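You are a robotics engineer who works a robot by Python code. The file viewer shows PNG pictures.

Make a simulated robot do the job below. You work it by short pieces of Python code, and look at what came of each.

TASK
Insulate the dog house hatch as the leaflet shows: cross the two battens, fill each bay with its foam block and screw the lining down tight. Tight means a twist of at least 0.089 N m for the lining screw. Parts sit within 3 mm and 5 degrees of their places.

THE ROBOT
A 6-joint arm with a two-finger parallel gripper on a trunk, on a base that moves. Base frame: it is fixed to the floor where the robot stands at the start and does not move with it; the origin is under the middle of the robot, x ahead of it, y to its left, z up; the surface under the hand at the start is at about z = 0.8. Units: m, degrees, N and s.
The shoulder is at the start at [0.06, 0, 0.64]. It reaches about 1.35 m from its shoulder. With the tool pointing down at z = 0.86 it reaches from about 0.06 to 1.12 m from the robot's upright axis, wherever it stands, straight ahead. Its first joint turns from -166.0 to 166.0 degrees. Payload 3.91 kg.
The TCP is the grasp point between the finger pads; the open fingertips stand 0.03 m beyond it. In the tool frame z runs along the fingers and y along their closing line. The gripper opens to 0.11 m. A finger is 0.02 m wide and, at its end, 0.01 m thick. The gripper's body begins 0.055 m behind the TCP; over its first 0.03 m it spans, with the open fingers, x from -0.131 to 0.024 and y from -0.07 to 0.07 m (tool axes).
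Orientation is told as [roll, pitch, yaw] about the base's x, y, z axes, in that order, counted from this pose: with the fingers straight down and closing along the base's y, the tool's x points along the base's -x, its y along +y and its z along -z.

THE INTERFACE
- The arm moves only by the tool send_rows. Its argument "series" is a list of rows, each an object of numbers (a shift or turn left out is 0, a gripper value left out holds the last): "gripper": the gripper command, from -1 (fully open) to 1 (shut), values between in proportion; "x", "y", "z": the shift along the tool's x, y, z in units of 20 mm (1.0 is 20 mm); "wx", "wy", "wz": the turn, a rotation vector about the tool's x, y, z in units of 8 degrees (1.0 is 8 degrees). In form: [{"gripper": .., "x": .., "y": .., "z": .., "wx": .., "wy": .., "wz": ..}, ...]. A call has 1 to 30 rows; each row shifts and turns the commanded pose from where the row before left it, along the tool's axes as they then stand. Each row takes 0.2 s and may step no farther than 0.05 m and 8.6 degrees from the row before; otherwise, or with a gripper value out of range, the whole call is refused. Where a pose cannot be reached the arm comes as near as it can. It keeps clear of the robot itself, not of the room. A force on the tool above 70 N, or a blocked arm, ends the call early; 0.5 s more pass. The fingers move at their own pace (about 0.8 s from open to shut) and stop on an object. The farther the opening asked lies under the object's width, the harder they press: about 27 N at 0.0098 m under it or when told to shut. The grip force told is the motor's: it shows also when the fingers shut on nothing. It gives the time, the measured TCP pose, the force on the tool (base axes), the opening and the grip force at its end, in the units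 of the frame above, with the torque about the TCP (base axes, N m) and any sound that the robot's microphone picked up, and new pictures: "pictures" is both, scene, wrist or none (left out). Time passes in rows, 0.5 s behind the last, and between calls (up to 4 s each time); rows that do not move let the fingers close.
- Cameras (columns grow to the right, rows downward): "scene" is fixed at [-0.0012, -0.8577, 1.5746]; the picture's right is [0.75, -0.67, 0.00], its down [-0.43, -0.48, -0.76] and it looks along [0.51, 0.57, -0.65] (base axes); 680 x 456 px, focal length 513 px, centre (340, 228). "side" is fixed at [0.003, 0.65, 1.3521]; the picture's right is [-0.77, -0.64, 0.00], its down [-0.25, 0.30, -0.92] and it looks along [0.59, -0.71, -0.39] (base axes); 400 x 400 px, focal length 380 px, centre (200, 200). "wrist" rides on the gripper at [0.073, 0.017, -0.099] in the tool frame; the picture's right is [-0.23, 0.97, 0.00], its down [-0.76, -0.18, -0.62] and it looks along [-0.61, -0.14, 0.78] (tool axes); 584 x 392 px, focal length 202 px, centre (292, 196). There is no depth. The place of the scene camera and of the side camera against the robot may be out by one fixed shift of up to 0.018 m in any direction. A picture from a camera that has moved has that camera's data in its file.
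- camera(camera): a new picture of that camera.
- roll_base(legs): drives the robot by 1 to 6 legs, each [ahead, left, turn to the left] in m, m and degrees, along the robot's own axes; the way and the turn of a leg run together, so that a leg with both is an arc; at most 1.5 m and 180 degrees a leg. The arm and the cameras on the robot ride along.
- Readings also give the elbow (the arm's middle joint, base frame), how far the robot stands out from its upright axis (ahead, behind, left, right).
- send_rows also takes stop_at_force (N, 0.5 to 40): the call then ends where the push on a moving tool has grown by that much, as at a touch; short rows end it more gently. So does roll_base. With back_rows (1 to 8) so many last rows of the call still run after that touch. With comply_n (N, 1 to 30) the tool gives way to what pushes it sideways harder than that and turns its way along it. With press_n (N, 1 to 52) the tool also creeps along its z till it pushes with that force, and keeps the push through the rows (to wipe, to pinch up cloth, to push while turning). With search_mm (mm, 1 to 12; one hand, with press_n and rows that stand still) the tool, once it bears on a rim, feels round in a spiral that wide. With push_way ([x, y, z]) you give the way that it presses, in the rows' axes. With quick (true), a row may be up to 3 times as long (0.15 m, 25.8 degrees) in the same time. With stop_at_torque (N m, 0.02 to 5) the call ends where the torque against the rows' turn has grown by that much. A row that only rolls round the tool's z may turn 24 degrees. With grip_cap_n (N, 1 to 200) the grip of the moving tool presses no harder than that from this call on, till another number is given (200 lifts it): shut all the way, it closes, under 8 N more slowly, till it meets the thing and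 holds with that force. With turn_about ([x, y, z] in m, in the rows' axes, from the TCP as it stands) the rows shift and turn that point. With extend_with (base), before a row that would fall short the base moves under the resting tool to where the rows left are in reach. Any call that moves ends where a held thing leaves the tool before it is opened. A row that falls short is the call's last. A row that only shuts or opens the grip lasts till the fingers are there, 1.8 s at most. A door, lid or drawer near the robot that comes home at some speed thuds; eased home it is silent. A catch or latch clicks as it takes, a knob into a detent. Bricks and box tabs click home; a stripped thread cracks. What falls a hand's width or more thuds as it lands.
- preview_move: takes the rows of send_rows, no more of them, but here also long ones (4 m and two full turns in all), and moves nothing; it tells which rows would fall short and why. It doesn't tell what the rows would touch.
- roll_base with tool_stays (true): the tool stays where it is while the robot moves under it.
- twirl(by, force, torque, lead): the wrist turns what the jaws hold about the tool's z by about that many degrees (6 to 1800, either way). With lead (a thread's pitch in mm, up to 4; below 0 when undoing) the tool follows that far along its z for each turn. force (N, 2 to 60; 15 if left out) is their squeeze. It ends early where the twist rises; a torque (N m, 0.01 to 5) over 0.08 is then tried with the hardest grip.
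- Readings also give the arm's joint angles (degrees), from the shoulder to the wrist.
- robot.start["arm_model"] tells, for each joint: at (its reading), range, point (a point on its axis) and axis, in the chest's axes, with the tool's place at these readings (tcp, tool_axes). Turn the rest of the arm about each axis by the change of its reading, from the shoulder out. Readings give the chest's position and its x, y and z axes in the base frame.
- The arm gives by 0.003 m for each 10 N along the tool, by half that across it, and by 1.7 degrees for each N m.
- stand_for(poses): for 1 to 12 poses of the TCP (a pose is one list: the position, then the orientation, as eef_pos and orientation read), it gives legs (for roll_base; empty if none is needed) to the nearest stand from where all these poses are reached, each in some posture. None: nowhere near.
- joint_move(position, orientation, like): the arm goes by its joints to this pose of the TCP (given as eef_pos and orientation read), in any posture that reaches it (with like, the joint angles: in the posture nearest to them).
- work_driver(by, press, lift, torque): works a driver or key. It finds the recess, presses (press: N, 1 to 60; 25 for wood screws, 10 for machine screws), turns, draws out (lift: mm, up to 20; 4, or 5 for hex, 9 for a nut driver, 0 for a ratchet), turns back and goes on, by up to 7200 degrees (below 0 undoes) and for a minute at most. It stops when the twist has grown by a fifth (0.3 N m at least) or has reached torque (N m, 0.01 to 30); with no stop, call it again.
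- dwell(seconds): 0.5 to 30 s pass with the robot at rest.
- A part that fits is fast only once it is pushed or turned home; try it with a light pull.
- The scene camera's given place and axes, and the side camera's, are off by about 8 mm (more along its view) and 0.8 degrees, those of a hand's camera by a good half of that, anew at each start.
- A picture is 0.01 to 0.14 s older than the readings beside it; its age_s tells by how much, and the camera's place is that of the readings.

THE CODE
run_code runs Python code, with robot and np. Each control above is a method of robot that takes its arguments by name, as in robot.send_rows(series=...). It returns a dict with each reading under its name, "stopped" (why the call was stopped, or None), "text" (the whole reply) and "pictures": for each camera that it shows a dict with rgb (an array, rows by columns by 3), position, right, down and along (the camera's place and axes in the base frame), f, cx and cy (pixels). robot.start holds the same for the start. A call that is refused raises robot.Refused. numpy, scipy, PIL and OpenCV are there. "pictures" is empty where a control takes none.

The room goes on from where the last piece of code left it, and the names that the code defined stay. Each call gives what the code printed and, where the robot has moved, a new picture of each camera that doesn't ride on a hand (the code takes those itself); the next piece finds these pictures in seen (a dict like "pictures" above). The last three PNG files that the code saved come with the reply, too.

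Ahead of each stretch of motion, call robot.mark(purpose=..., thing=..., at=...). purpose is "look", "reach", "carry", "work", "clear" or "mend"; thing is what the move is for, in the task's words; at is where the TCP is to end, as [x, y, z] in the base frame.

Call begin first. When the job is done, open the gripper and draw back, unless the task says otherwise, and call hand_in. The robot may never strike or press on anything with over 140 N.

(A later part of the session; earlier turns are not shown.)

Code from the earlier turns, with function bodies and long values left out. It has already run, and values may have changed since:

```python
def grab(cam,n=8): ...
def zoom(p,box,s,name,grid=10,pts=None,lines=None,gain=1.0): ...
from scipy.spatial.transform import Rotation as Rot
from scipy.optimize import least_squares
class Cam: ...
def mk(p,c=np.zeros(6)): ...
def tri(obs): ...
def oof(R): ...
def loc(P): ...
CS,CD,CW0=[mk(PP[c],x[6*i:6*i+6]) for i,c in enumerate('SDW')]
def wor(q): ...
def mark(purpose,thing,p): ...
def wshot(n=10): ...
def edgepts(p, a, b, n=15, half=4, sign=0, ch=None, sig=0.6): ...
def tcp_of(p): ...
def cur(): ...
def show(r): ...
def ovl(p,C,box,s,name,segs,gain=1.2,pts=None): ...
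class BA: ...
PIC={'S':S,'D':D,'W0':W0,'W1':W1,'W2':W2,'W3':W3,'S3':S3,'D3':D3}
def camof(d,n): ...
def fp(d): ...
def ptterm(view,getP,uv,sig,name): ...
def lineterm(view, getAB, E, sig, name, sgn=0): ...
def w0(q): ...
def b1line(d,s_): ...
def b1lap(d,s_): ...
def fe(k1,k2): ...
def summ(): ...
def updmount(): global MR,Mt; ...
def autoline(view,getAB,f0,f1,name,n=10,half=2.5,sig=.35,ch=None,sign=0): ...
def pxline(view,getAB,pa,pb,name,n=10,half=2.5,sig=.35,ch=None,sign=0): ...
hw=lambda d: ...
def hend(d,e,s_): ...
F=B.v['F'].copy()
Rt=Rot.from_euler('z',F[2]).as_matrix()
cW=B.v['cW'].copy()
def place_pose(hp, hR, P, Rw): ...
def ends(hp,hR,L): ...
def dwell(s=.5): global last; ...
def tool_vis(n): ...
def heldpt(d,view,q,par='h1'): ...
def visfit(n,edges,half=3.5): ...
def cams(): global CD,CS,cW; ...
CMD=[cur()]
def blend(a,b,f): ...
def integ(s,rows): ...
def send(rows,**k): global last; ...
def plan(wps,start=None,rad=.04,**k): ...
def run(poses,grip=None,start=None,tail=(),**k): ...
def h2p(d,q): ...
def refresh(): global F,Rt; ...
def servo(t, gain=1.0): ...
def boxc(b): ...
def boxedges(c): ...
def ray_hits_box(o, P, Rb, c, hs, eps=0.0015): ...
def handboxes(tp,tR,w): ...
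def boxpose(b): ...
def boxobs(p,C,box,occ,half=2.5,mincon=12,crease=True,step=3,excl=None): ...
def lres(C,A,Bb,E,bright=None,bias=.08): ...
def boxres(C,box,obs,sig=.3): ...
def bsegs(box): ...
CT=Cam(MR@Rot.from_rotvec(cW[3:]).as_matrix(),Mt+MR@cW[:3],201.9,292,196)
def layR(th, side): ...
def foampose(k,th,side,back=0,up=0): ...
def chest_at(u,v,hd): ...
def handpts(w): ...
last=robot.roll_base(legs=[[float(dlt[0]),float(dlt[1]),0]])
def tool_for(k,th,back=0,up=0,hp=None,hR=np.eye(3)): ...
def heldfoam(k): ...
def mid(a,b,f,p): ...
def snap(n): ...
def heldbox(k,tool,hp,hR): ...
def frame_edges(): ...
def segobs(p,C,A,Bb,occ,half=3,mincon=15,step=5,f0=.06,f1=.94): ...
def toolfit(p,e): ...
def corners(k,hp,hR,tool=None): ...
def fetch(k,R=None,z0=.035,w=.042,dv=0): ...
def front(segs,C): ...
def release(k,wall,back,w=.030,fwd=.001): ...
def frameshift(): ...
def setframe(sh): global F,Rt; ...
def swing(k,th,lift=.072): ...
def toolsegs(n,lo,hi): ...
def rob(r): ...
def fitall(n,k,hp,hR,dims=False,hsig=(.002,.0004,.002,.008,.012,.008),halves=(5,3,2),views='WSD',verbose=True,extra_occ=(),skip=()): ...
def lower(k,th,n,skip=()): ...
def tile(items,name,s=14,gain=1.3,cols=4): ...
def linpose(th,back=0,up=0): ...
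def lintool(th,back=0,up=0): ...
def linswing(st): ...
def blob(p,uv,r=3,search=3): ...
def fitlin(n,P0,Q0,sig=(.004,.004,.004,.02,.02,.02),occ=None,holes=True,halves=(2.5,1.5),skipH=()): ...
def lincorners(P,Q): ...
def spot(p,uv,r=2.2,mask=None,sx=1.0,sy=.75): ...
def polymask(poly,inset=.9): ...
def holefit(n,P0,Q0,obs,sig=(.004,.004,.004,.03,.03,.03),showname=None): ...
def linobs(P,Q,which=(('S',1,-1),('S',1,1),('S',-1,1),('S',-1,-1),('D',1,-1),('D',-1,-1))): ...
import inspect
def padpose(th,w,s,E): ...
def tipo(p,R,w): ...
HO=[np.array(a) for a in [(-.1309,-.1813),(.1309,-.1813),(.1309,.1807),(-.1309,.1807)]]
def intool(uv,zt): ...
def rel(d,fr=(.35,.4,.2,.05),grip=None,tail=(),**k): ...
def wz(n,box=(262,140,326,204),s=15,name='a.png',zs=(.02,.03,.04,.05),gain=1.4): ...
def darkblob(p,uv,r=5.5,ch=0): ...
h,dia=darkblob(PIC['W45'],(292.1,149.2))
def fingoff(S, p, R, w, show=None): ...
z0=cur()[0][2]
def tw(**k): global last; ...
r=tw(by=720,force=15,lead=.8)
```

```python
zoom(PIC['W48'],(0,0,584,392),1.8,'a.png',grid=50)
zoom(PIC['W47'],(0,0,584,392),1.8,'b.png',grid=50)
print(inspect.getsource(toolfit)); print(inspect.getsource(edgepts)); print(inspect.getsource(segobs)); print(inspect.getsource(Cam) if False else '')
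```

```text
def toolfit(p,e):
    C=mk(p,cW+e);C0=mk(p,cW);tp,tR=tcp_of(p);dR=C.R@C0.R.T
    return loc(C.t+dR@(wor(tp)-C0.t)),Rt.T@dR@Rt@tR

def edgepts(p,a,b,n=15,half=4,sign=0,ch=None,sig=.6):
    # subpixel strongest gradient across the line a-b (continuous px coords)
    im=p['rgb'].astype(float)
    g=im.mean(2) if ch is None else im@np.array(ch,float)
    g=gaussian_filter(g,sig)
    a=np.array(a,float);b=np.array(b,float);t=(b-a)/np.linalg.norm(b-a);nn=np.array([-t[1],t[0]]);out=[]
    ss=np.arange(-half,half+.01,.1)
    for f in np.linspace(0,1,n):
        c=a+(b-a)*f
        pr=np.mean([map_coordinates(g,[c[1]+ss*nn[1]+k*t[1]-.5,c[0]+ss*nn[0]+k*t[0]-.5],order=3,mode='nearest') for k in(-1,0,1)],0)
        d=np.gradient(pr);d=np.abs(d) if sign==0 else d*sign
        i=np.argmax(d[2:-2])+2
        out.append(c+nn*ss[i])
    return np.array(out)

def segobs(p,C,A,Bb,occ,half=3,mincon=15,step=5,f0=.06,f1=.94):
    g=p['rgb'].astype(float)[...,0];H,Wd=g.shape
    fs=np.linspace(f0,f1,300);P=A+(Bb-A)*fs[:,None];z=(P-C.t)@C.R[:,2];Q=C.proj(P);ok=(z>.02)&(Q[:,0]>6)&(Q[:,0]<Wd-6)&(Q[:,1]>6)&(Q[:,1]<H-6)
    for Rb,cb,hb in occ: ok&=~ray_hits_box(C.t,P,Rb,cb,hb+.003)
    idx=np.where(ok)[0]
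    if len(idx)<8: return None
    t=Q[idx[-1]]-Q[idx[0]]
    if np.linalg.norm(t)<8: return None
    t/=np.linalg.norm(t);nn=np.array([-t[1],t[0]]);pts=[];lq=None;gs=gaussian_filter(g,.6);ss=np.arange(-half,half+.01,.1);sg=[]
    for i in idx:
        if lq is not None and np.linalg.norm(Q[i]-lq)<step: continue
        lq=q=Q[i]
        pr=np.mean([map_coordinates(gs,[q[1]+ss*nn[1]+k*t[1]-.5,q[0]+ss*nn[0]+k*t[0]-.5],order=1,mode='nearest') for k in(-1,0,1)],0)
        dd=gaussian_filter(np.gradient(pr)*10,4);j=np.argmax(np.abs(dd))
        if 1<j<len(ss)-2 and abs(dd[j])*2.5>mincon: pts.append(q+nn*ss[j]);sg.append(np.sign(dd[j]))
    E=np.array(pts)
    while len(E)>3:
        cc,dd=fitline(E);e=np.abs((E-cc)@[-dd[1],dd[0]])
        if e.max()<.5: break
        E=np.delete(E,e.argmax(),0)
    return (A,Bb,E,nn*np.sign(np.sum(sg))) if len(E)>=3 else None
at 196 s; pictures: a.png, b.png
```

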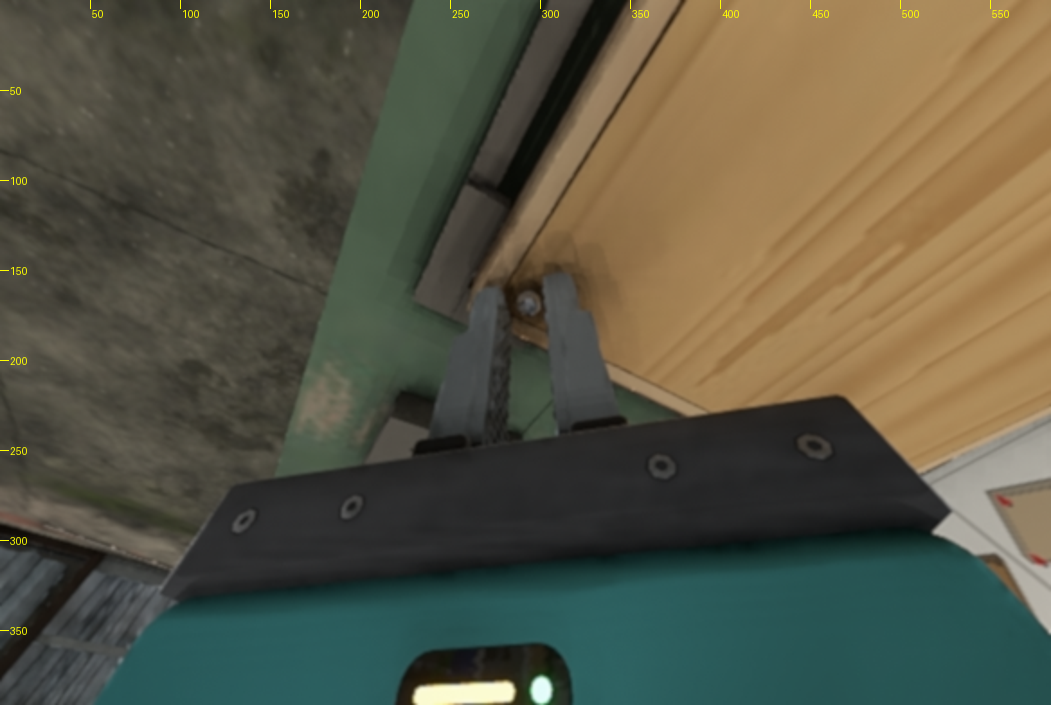

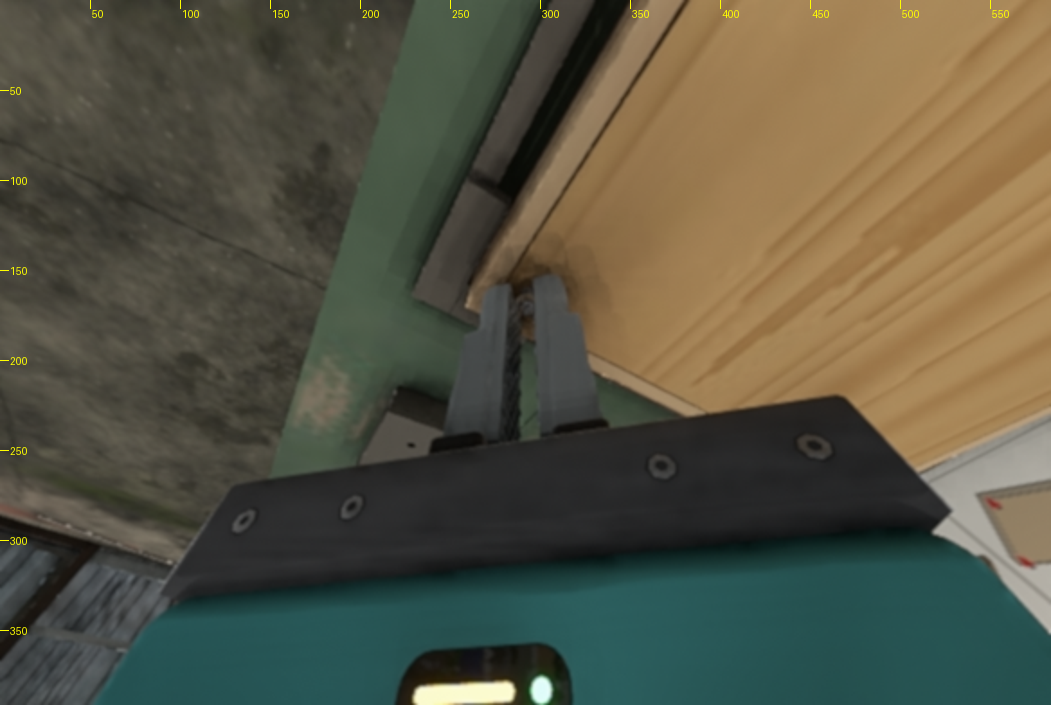

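```python
from scipy.ndimage import gaussian_filter,map_coordinates
ZL=.834
def wmask(uv):
    x,y=uv[:,0],uv[:,1]
    ok=(x>4)&(x<580)&(y>4)&(y<388)
    ok&=(y<266-(x-130)*.139-7)|((x>478)&(y<215+(x-478)*.95))
    ok&=~((x>225)&(x<362)&(y>122))
    return ok
def hp_(p):
    g=np.log(p['rgb'].astype(float).mean(2)+10);return gaussian_filter(g,.9)-gaussian_filter(g,4)
def samp(g,uv): return map_coordinates(g,[uv[:,1]-.5,uv[:,0]-.5],order=1,mode='nearest')
def camrel(C0,x): return Cam(Rot.from_rotvec(x[3:]).as_matrix()@C0.R,C0.t+x[:3],C0.f,C0.cx,C0.cy)
def align(pref,Cref,p,C0=None):
    C0=C0 or mk(p,cW)
    yy,xx=np.mgrid[3:390:2,3:582:2];uv=np.c_[xx.ravel(),yy.ravel()]+.5;uv=uv[wmask(uv)]
    d=np.c_[(uv[:,0]-Cref.cx)/Cref.f,(uv[:,1]-Cref.cy)/Cref.f,np.ones(len(uv))]@Cref.R.T;ok=d[:,2]<-.2;uv=uv[ok];d=d[ok]
    X=Cref.t+d*((ZL-Cref.t[2])/d[:,2])[:,None];L=(X-[F[0],F[1],0])@Rt
    ok=(abs(L[:,0])<.1455)&(abs(L[:,1])<.1955)&wmask(C0.proj(X));X=X[ok];uv=uv[ok]
    x=np.zeros(6)
    for sg in (1.5,0):
        a=hp_(pref);b=hp_(p)
        if sg: a=gaussian_filter(a,sg);b=gaussian_filter(b,sg)
        va=samp(a,uv)
        s=least_squares(lambda x:np.r_[(samp(b,camrel(C0,x).proj(X))-va)/.01,x/[.003,.003,.003,.01,.01,.01]],x,x_scale=[.001]*3+[.005]*3,loss='soft_l1',diff_step=None);x=s.x
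    C=camrel(C0,x);cc=np.corrcoef(samp(b,C.proj(X)),va)[0,1]
    return C,cc,len(X)
def toolof(C):
    R=C.R@CT.R.T;return loc(C.t-R@CT.t),Rt.T@R
Cr=mk(PIC['W45'],cW); H0=Cr.onz(h,ZL); print('hole',loc(H0),'tool',toolof(Cr)[0],tcp_of(PIC['W45'])[0])
for n in ('46','47','48'):
    C,cc,m=align(PIC['W45'],Cr,PIC['W'+n]);p,R=toolof(C)
    print(n,round(cc,3),m,p.round(4),oof(R).round(2),'hole in tool',((R.T@(loc(H0)-p))*1000).round(2),C.proj(H0).round(2))
```

```text
hole [-0.1312 -0.1833  0.834 ] tool [-0.1309 -0.1824  0.8961] [-0.1309 -0.1824  0.8961]
46 0.984 11395 [-0.1316 -0.1821  0.8801] [ -0.02  -0.2  -45.13] hole in tool [-1.01 -0.61 46.1 ] [292.73 159.1 ]
47 0.972 10151 [-0.1317 -0.1827  0.871 ] [ -0.05  -0.19 -45.19] hole in tool [-0.65 -0.11 36.96] [293.33 164.47]
48 0.966 9990 [-0.1323 -0.1829  0.8693] [  0.37   0.07 -46.06] hole in tool [-1.08  0.23 35.33] [293.92 165.99]
at 196 s; pictures: none, as the robot has not moved
```

```python
D=grab('side',32)
hp3=[CD.proj(wor([-.1309,-.1813,ZL+z])) for z in (0,.005,.010)]
zoom(D,(312,213,338,235),38,'a.png',grid=2,gain=1.4,pts=hp3)
W=grab('wrist',32); C48,cc,m=align(PIC['W45'],Cr,W)
def ring(C,c,r,z): 
    a=np.linspace(0,2*np.pi,25);q=[C.proj(c+[r*np.cos(t),r*np.sin(t),z]) for t in a];return list(zip(q[:-1],q[1:]))
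zoom(W,(278,152,310,184),30,'b.png',grid=2,gain=1.7,pts=[C48.proj(H0+[0,0,z]) for z in (0,.005,.01)])
C46,cc,m=align(PIC['W45'],Cr,PIC['W46'])
zoom(PIC['W46'],(278,148,310,180),30,'c.png',grid=2,gain=1.7,lines=ring(C46,H0,.0029,0))
```

```text
at 196 s; pictures: a.png, b.png, c.png
```

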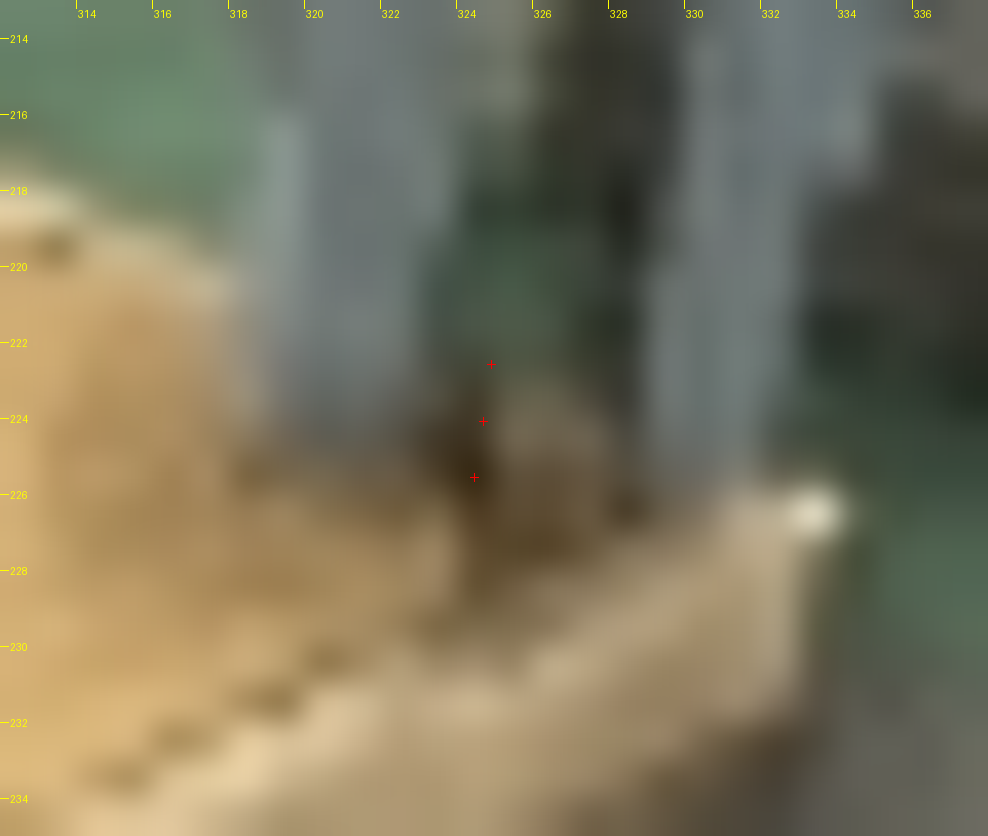

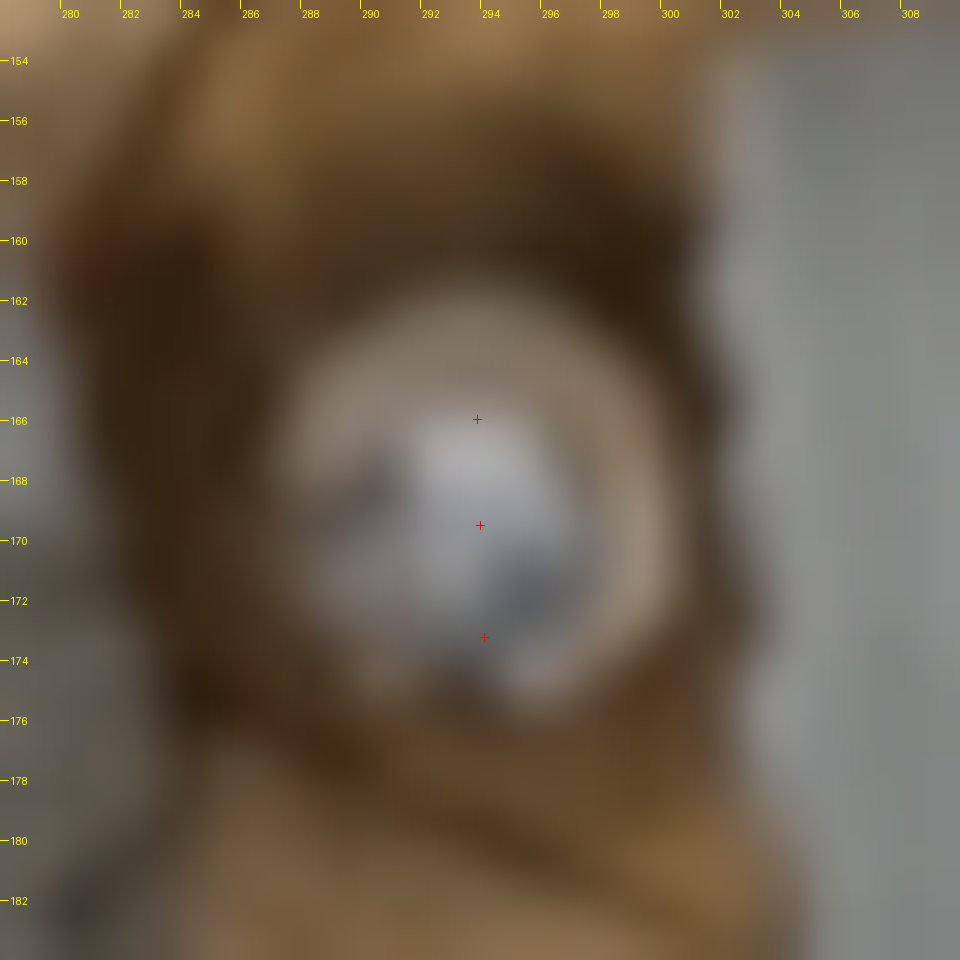

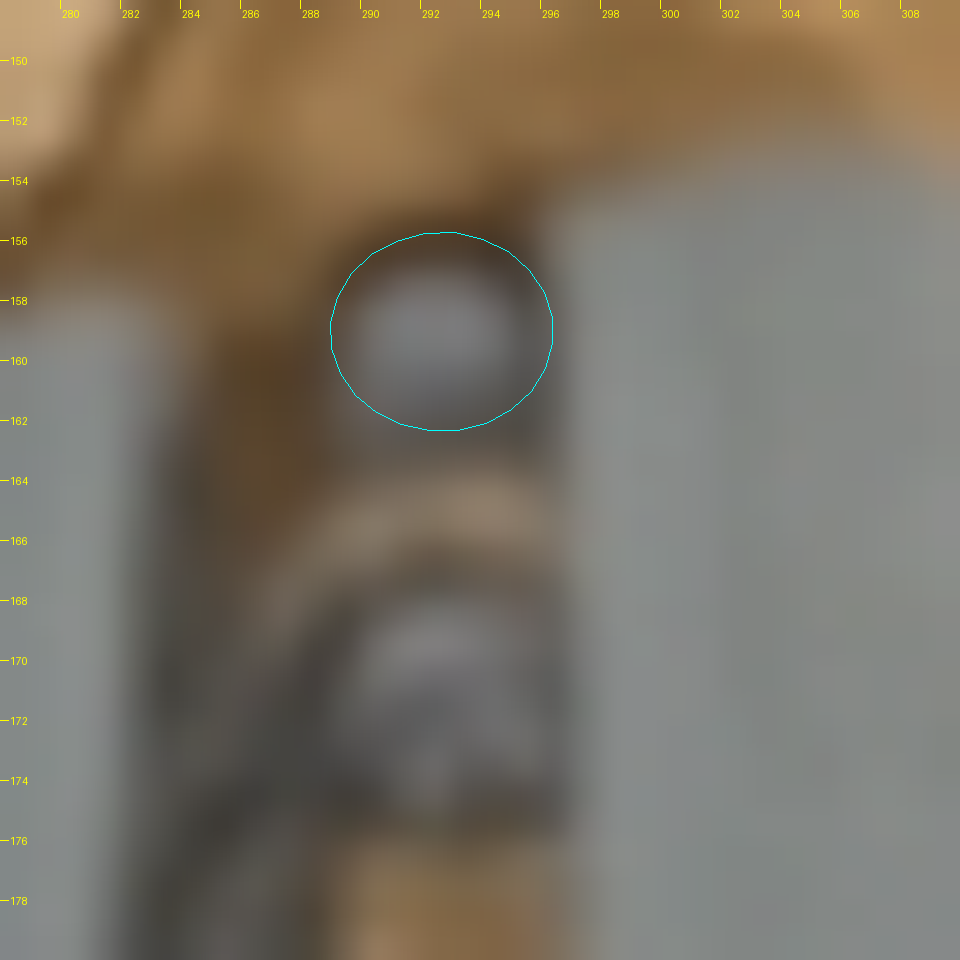

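```python
hh=loc(CS.onz((312.17,314.62),ZL))
for n,w in (('45',.0083),('46',.0083),('47',.0083),('48',.0156)):
    C,cc,m=align(PIC['W45'],Cr,PIC['W'+n]) if n!='45' else (Cr,1,0);p,R=toolof(C)
    dd=hh-loc(H0)  # scene-frame minus wrist-frame
    fo=fingoff(PIC['S'+n],p+dd,R,w)
    print(n,(fo*1000).round(2).tolist(),'hole in tool',((R.T@(loc(H0)-p))*1000).round(2))
```

```text
45 [[-0.06, -2.26], [0.08, -0.83], [-0.09, 0.04], [-0.22, 0.21]] hole in tool [-0.37 -0.89 62.07]
46 [[-0.05, -2.29], [-0.06, -1.23], [-0.1, -0.5], [0.13, -0.3]] hole in tool [-1.01 -0.61 46.1 ]
47 [[-0.16, -2.25], [0.22, -1.36], [0.32, -0.61], [0.15, -0.26]] hole in tool [-0.65 -0.11 36.96]
48 [[-0.35, -0.65], [-0.11, -0.59], [-0.03, -0.35], [-0.08, -0.03]] hole in tool [-1.08  0.23 35.33]
at 196 s; pictures: none, as the robot has not moved
```

```python
rel((-.0009,.0002,.0027),fr=(.6,.4))
def holestate(n,ref='45',Cref=None,H=None,zoomit=True):
    PIC['W'+n]=wshot(16)
    C,cc,m=align(PIC['W'+ref],Cref or Cr,PIC['W'+n]);p,R=toolof(C);H=H0 if H is None else H
    t=R.T@(loc(H)-p);uv=C.proj(H)
    print(n,'cc',round(cc,3),'rpy',oof(R).round(2),'hole in tool',(t*1000).round(2),'px',uv.round(2))
    if zoomit: zoom(PIC['W'+n],(278,152,310,184),30,'w%s.png'%n,grid=2,gain=1.7,pts=[C.proj(H+[0,0,z]) for z in (0,.005,.01)])
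    return t,R,C
t,R,C=holestate('49')
```

```text
stop: None | t 196.8 | uvz [-0.1297 -0.1835  0.8677] (read [-0.1306 -0.1813  0.8678] ) rpy [  0.38   0.21 -45.91] | F [-0.1 -0.4  0.4] T [-0.057 -0.021  0.03 ] | w 0.0156 0.0 | q [62.2, 14.4, 0.0, 93.8, 0.4, 72.0, -6.0]
   err [ 1.3 -1.1  0. ] [0.01 0.08 0.02]
49 cc 0.964 rpy [  0.35   0.06 -46.07] hole in tool [ 0.32  0.01 33.53] px [293.22 165.67]
at 197 s; pictures: scene, side, w49.png
```

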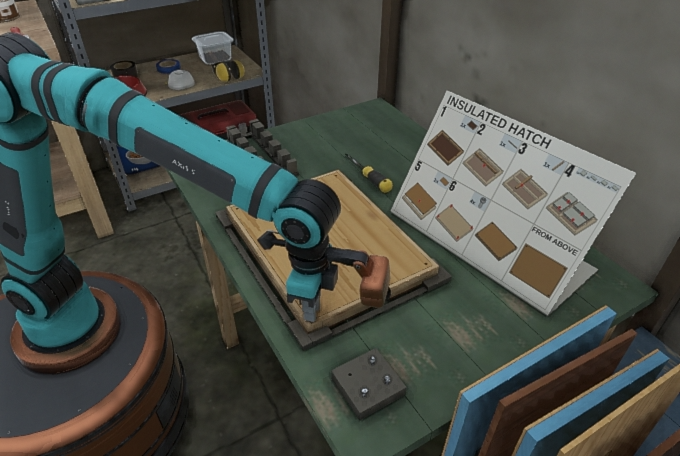

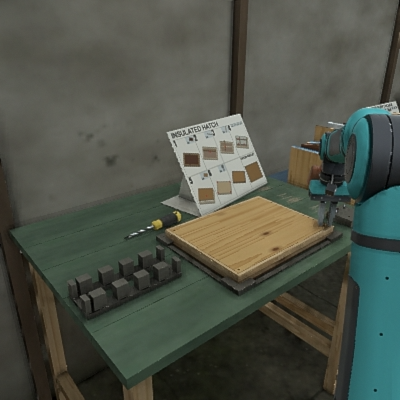

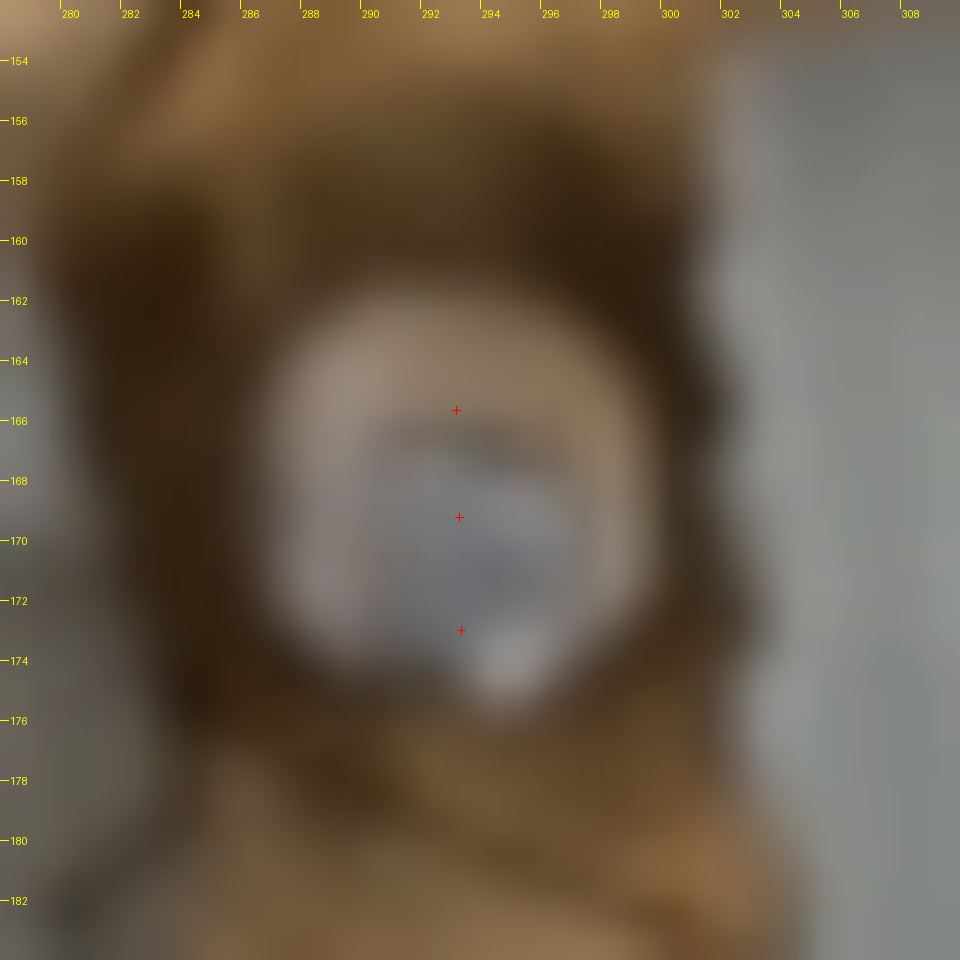

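```python
r=tw(by=360,force=20,lead=1.6,torque=.13)
t,R,C=holestate('50')
```

```text
stop: None | t 221.4 | uvz [-0.1319 -0.1827  0.8658] (read [-0.1297 -0.1802  0.8663] ) rpy [  0.35   0.07 -46.22] | F [-0.5 -0.5 -0.3] T [ 0.004 -0.02   0.01 ] | w 0.015 0.0 | q [62.2, 14.2, 0.0, 94.1, 0.3, 71.7, -5.6]
   > mean force: [0.1, 0.26, -0.39]
   > fingers rolled: 360.0
   > strokes: 4
50 cc 0.961 rpy [  0.23  -0.04 -46.39] hole in tool [-0.6  -0.08 31.8 ] px [293.4  167.98]
at 221 s; pictures: scene, side, w50.png
```

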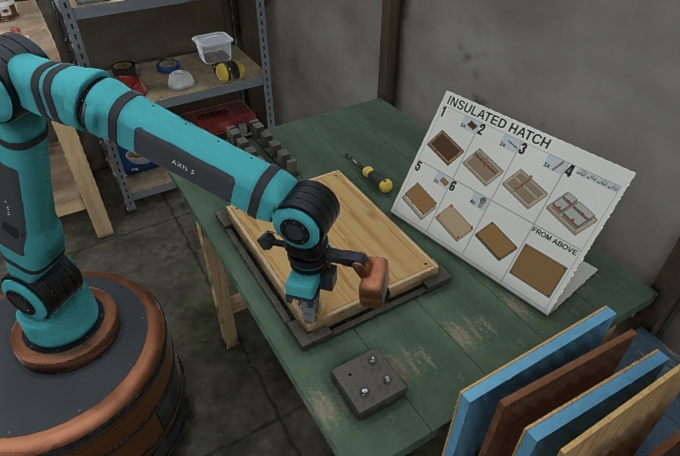

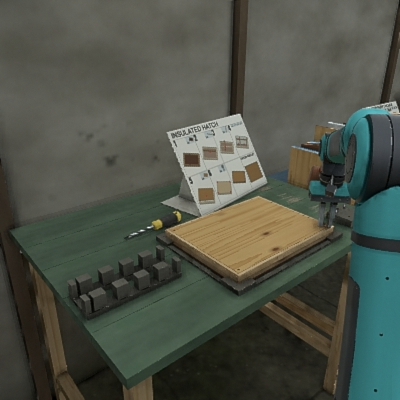

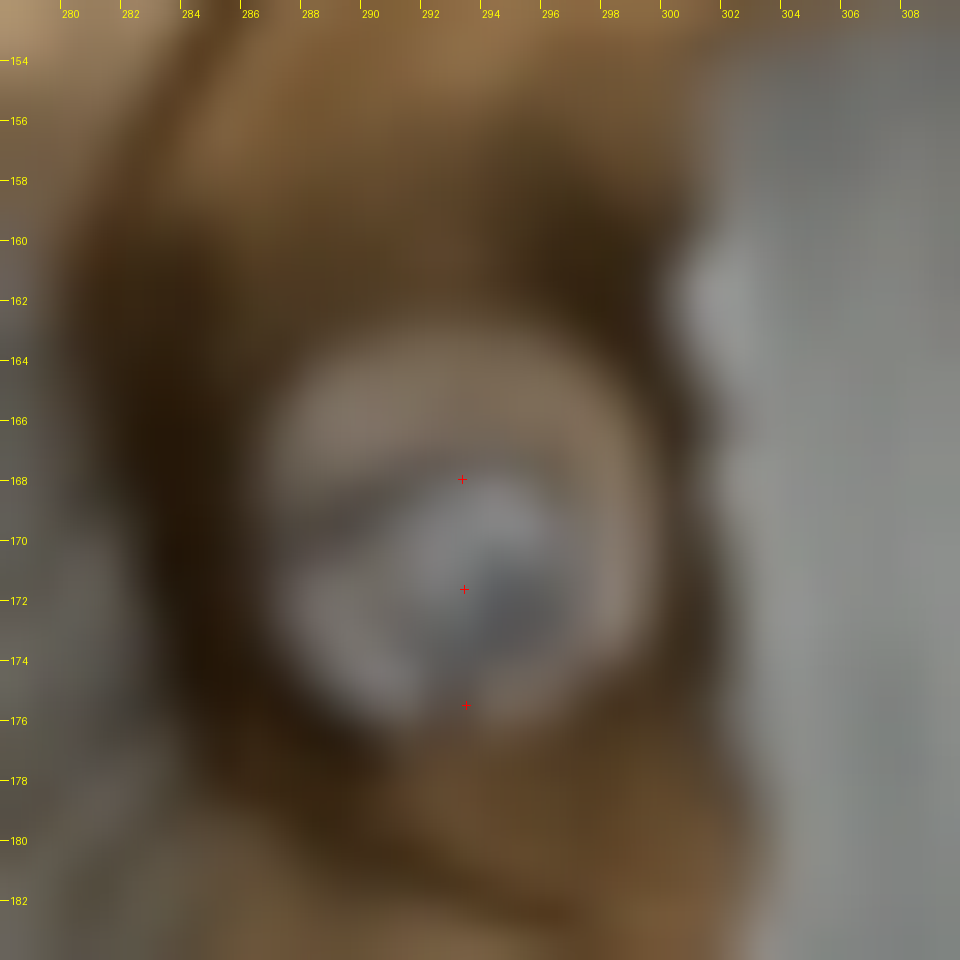

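```python
r=tw(by=480,force=20,lead=.8,torque=.13)
t,R,C=holestate('51')
```

```text
stop: None | t 247.7 | uvz [-0.1314 -0.1816  0.8661] (read [-0.1297 -0.1804  0.8662] ) rpy [   0.21    0.24 -166.63] | F [ 0.6  0.4 -0.1] T [-0.031  0.004 -0.01 ] | w 0.0155 0.0 | q [62.2, 14.1, 0.0, 94.3, 0.3, 71.1, 114.8]
   > mean force: [-0.05, 0.3, -0.06]
   > fingers rolled: 480.0
   > strokes: 4
51 cc 0.918 rpy [   0.48    1.33 -166.61] hole in tool [ 1.14 -1.09 31.92] px [291.49 166.15]
at 248 s; pictures: scene, side, w51.png
```

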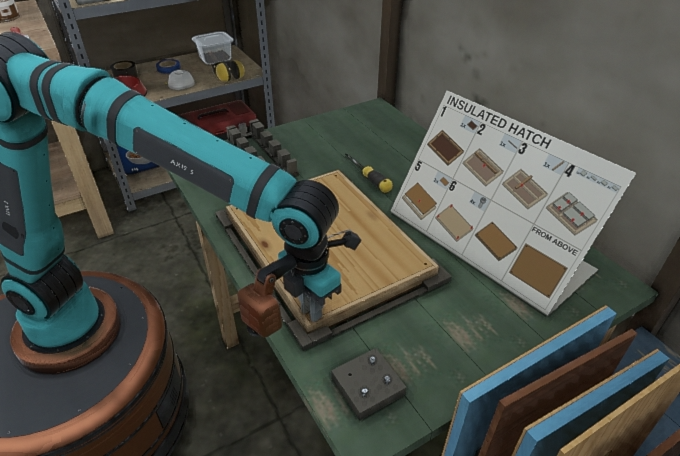

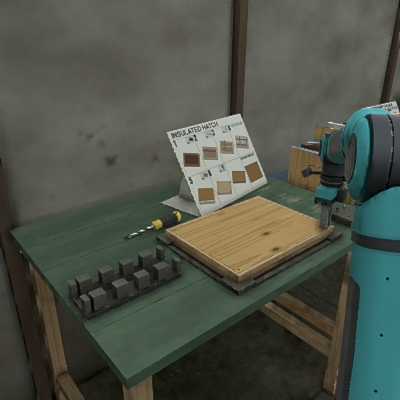

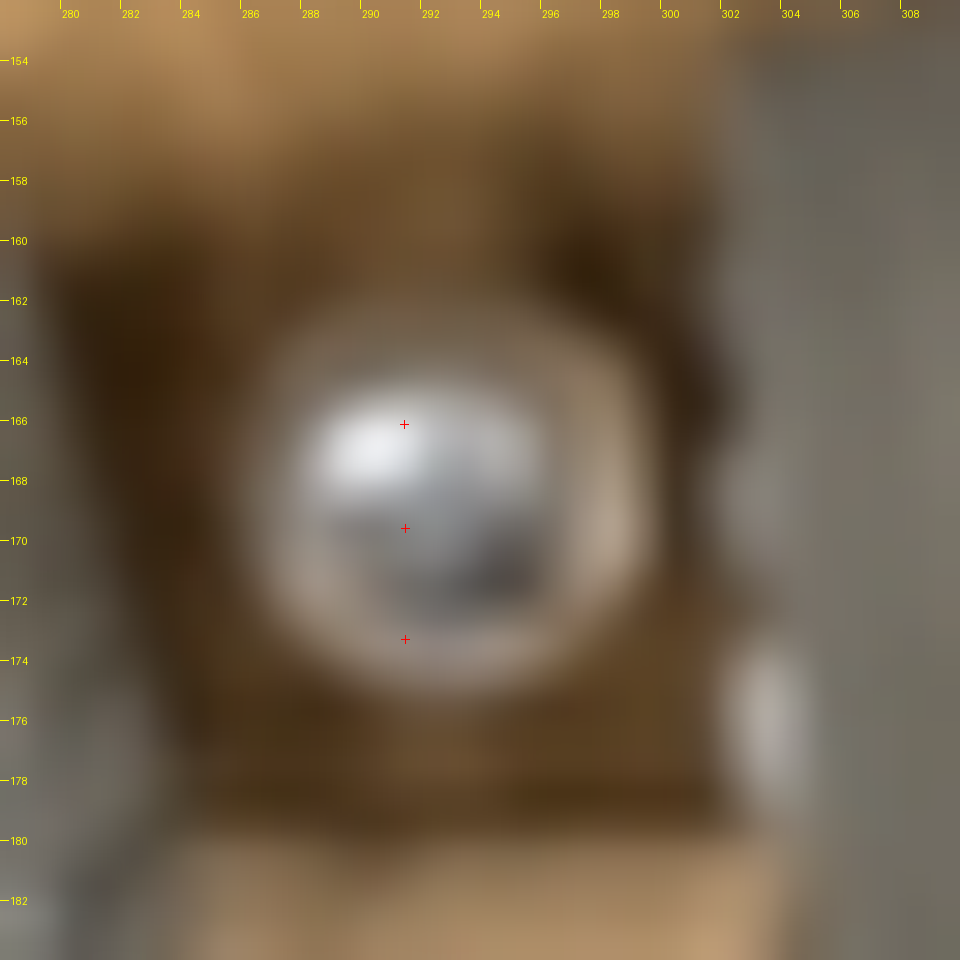

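```python
S=grab('scene',32)
zoom(S,(296,298,328,330),30,'a.png',grid=2,gain=1.5,pts=[CS.proj(wor(hh+[0,0,z])) for z in (0,.005,.01)])
zoom(PIC['W51'],(0,0,584,392),1.8,'b.png',grid=50)
print(last['text'])
```

```text
time: 247.7
eef_pos: [0.3557, -0.3751, 0.8662]
orientation: [0.1, 0.4, -177.2]
ft_force: [0.7, 0.3, -0.1]
mean force: [-0.05, 0.3, -0.06]
wrist_torque: [-0.03, 0.01, -0.01]
gripper_width: 0.0155
finger_force: 0.0
joint angles: [62.2, 14.1, 0.0, 94.3, 0.3, 71.1, 114.8]
elbow: [0.1052, 0.0998, 1.203]
robot x, y, heading: [-0.0446, 0.2671, -0.1]
stands out: [0.502, 0.305, 0.305, 0.707]
chest position: [0.0141, 0.2662, 0.6398]
chest axes: [[1.0, -0.0011, -0.0024], [0.0012, 1.0, 0.0029], [0.0024, -0.0029, 1.0]]
fingers rolled: 480.0
strokes: 4
at 248 s; pictures: a.png, b.png
```

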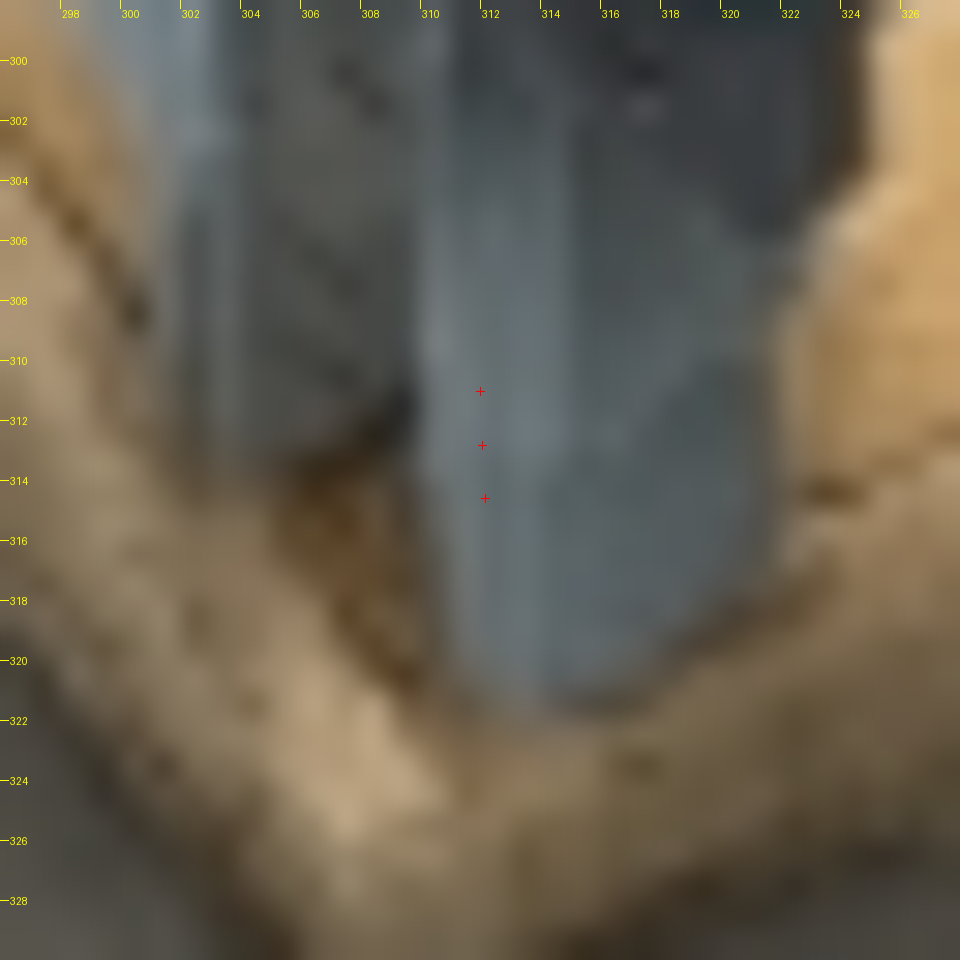

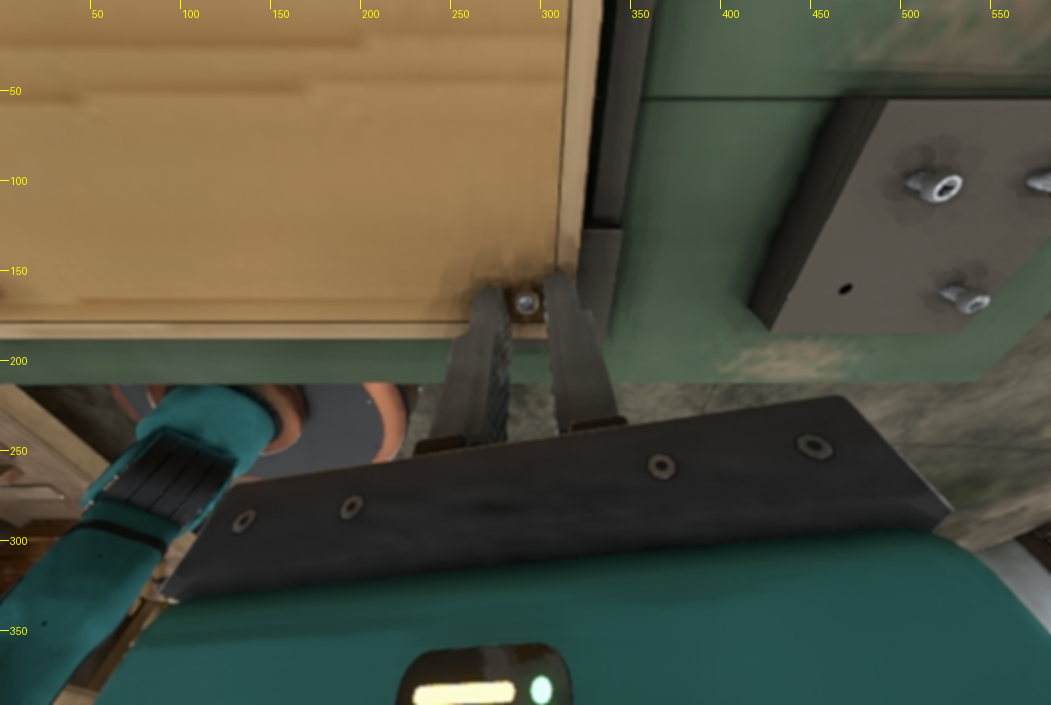

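```python
W=grab('wrist',48)
zoom(W,(495,85,545,120),20,'a.png',grid=5,gain=1.4)
zoom(W,(512,148,562,183),20,'b.png',grid=5,gain=1.4)
zoom(W,(262,140,332,200),14,'c.png',grid=5,gain=1.5)
```

```text
at 248 s; pictures: a.png, b.png, c.png
```

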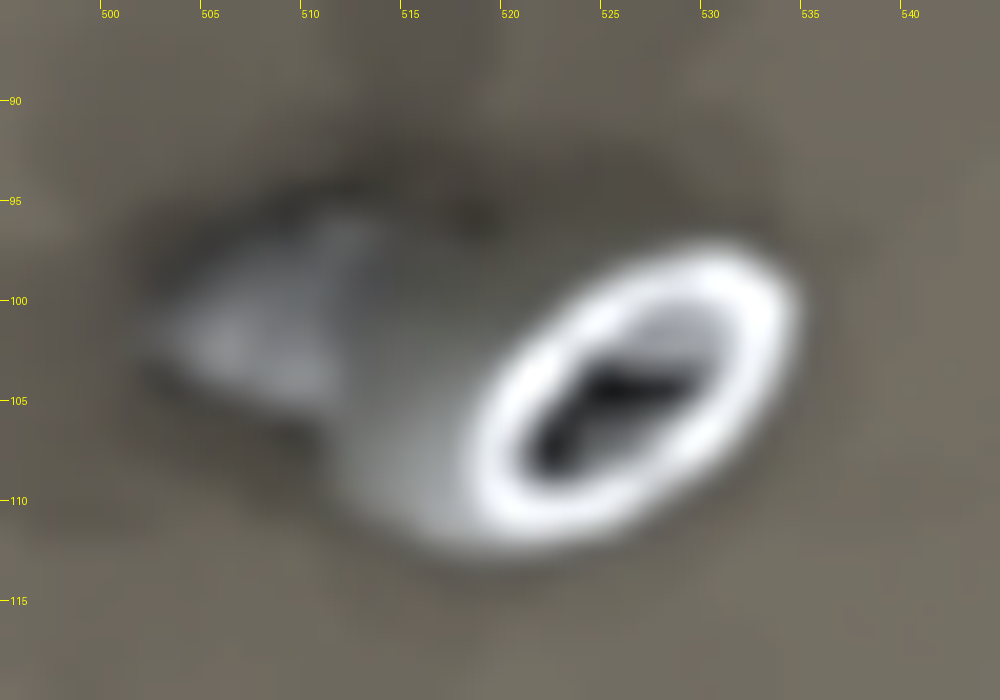

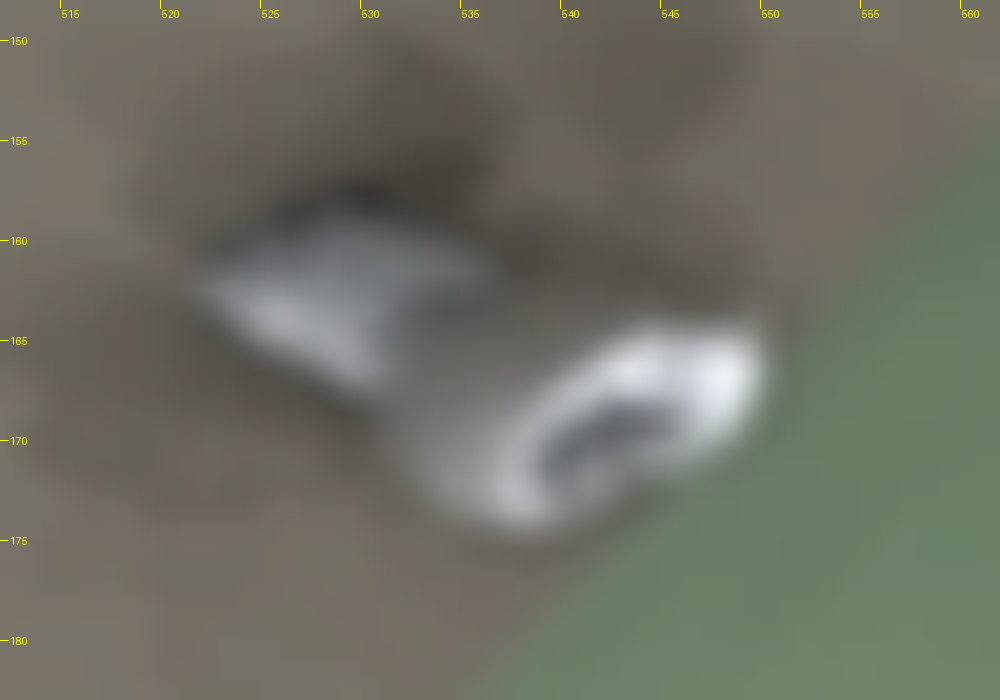

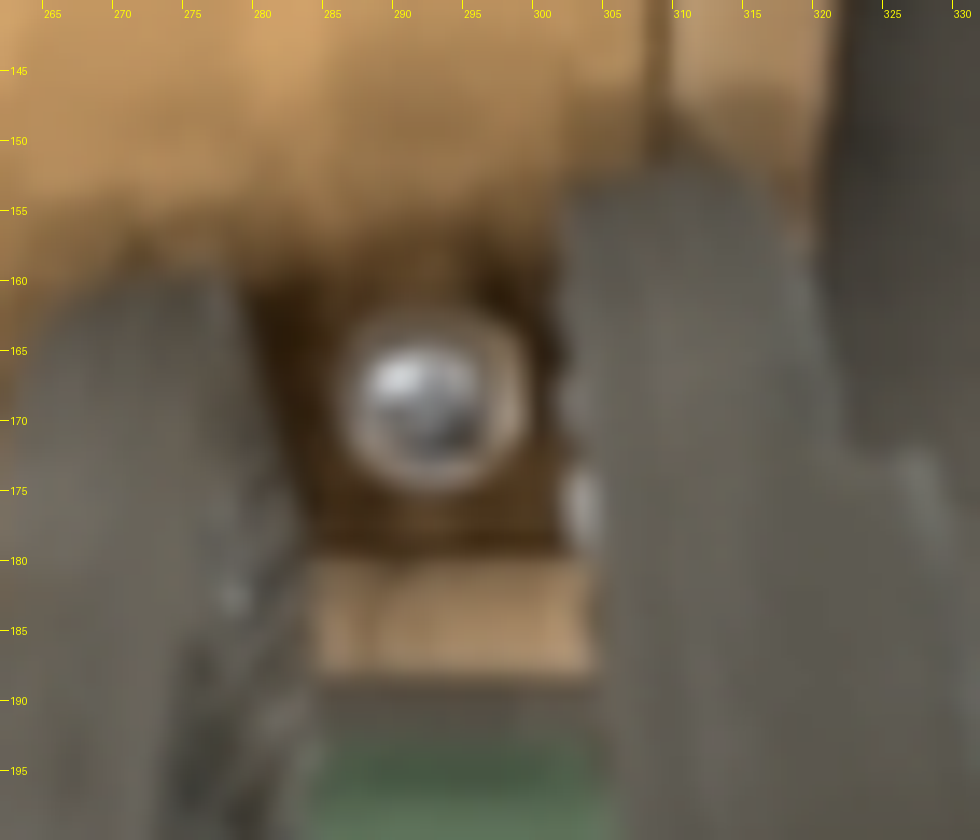

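```python
def gapline(p,C,A,B,step=.004,half=.003):
    # dark valley between lining and rim, near the segment A-B (table frame, on ZL): returns offsets across
    g=gaussian_filter(p['rgb'].astype(float)[...,0],.6);A=np.array(A,float);B=np.array(B,float);L=np.linalg.norm(B-A);t=(B-A)/L;nn=np.array([-t[1],t[0]]);out=[]
    ss=np.linspace(-half,half,61)
    for s in np.arange(0,L,step):
        X=np.array([wor(np.r_[A+t*s+nn*k,ZL]) for k in ss]);uv=C.proj(X)
        x,y=uv[30]
        if not(5<x<579 and 5<y<262-(x-130)*.139-5): continue
        v=map_coordinates(g,[uv[:,1]-.5,uv[:,0]-.5],order=3,mode='nearest');i=v[8:-8].argmin()+8
        d=min(v[:i].max(),v[i:].max())-v[i]
        if d>8 and 8<i<52: out.append(np.r_[A+t*s+nn*ss[i],d,x,y])
    return np.array(out)
def corner(p,C,su,sv,ex=None):
    a=gapline(p,C,(su*.1417,sv*.186),(su*.1417,sv*.10));b=gapline(p,C,(su*.136,sv*.1917),(su*.05,sv*.1917))
    return a,b
for n,Cc in (('45',Cr),('51',mk(W,cW))):
    a,b=corner(PIC['W'+n],Cc,-1,-1)
    print(n);print(np.c_[a[:,:2]*1000,a[:,2:]].round(1));print(np.c_[b[:,:2]*1000,b[:,2:]].round(1))
print(loc(H0))
```

```text
45
[[-141.9 -186.    23.8  279.7  145.8]
 [-141.9 -182.    25.8  282.1  141.9]
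 [-142.1 -178.    34.1  284.6  137.9]
 [-142.1 -174.    27.5  287.1  133.8]
 [-142.  -170.    38.3  289.7  129.6]
 [-142.2 -166.    45.   292.4  125.3]
 [-142.1 -162.    48.   295.1  120.8]
 [-142.1 -158.    50.2  297.9  116.3]
 [-142.2 -154.    47.7  300.8  111.6]
 [-142.1 -150.    46.5  303.8  106.8]
 [-142.2 -146.    49.6  306.9  101.8]
 [-142.1 -142.    54.7  310.    96.7]
 [-142.2 -138.    51.7  313.3   91.4]
 [-142.2 -134.    52.   316.6   86. ]
 [-142.2 -130.    52.7  320.1   80.4]
 [-142.2 -126.    55.6  323.6   74.6]
 [-142.2 -122.    59.8  327.3   68.7]
 [-142.2 -118.    60.   331.1   62.5]
 [-142.2 -114.    54.6  335.    56.2]
 [-142.2 -110.    62.3  339.    49.6]
 [-142.2 -106.    69.7  343.2   42.8]
 [-142.2 -102.    73.2  347.5   35.8]]
[[-128.  -193.5    8.8  290.3  158.8]
 [ -80.  -193.7    8.9  333.6  182.5]
 [ -76.  -193.7    8.8  336.9  184.4]
 [ -72.  -193.7    8.5  340.2  186.1]
 [ -68.  -193.8    8.7  343.4  187.9]
 [ -60.  -193.6   10.9  349.7  191.3]]
51
[[-141.5 -154.    30.7  256.5  179.2]
 [-141.7 -150.    31.6  251.2  179.2]
 [-141.6 -146.    35.   245.9  179.2]
 [-141.6 -142.    37.   240.6  179.2]
 [-141.6 -138.    40.   235.3  179.2]
 [-141.6 -134.    40.7  230.   179.2]
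 [-141.6 -130.    40.4  224.7  179.2]
 [-141.6 -126.    41.8  219.4  179.2]
 [-141.6 -122.    41.6  214.1  179.2]
 [-141.6 -118.    41.5  208.7  179.2]
 [-141.6 -114.    41.6  203.4  179.3]
 [-141.6 -110.    41.6  198.1  179.3]
 [-141.6 -106.    42.6  192.8  179.3]
 [-141.6 -102.    42.9  187.5  179.3]]
[[-116.  -192.2   20.3  308.2  147.4]
 [-112.  -192.    33.9  308.6  141.7]
 [-108.  -191.9   28.4  308.9  135.9]
 [-104.  -192.    33.8  309.2  129.8]
 [-100.  -192.    37.9  309.6  123.5]
 [ -96.  -192.    30.4  309.9  117. ]
 [ -92.  -192.1   41.4  310.3  110.2]
 [ -88.  -191.9   48.5  310.7  103.1]
 [ -84.  -192.    45.4  311.1   95.7]
 [ -80.  -192.    43.9  311.5   87.9]
 [ -76.  -192.    51.7  312.    79.9]
 [ -72.  -192.    47.7  312.4   71.4]
 [ -68.  -191.9   48.7  312.9   62.6]
 [ -64.  -192.    52.8  313.4   53.3]
 [ -60.  -192.    39.2  314.    43.6]
 [ -56.  -192.    54.1  314.5   33.4]
 [ -52.  -192.    54.1  315.1   22.7]]
[-0.1312 -0.1833  0.834 ]
at 248 s; pictures: none, as the robot has not moved
```

```python
C=mk(W,cW);Hh=wor([-.1308,-.1817,ZL]);p,R=toolof(C);print(C.proj(Hh),(R.T@(loc(Hh)-p)*1000).round(2))
zoom(W,(278,152,310,184),30,'a.png',grid=2,gain=1.7,lines=ring(C,Hh,.0045,0)+ring(C,Hh,.0045,.004))
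# screw in the block
X,e=tri([(C,(526.6,104.8)),(CS,(372.5,359))]);print(loc(X),e)
X2,e=tri([(C,(543,169.3)),(CS,(364.7,390.7))]);print(loc(X2),e)
hb=C.onz(darkblob(W,(469.8,160.3),r=5.5)[0],.822);print('block hole',loc(hb), loc(CS.onz(darkblob(grab('scene',8),(350.6,375),r=3.5)[0],.822)))
zoom(W,(495,85,545,120),20,'b.png',grid=5,gain=1.4,lines=ring(C,X,.0042,0)+ring(C,X,.0045,-.004)+ring(C,X,.0024,.822-X[2]))
```

```text
[293.3359 166.5218] [ 0.43  0.11 32.09]
[-0.0889 -0.3183  0.8356] [array([-1. ,  0.8]), array([ 0.3, -0.1])]
[-0.1327 -0.3621  0.8356] [array([-0.8,  0.5]), array([ 0.3, -0. ])]
block hole [-0.1328 -0.3191  0.822 ] [-0.1329 -0.3173  0.822 ]
at 248 s; pictures: a.png, b.png
```

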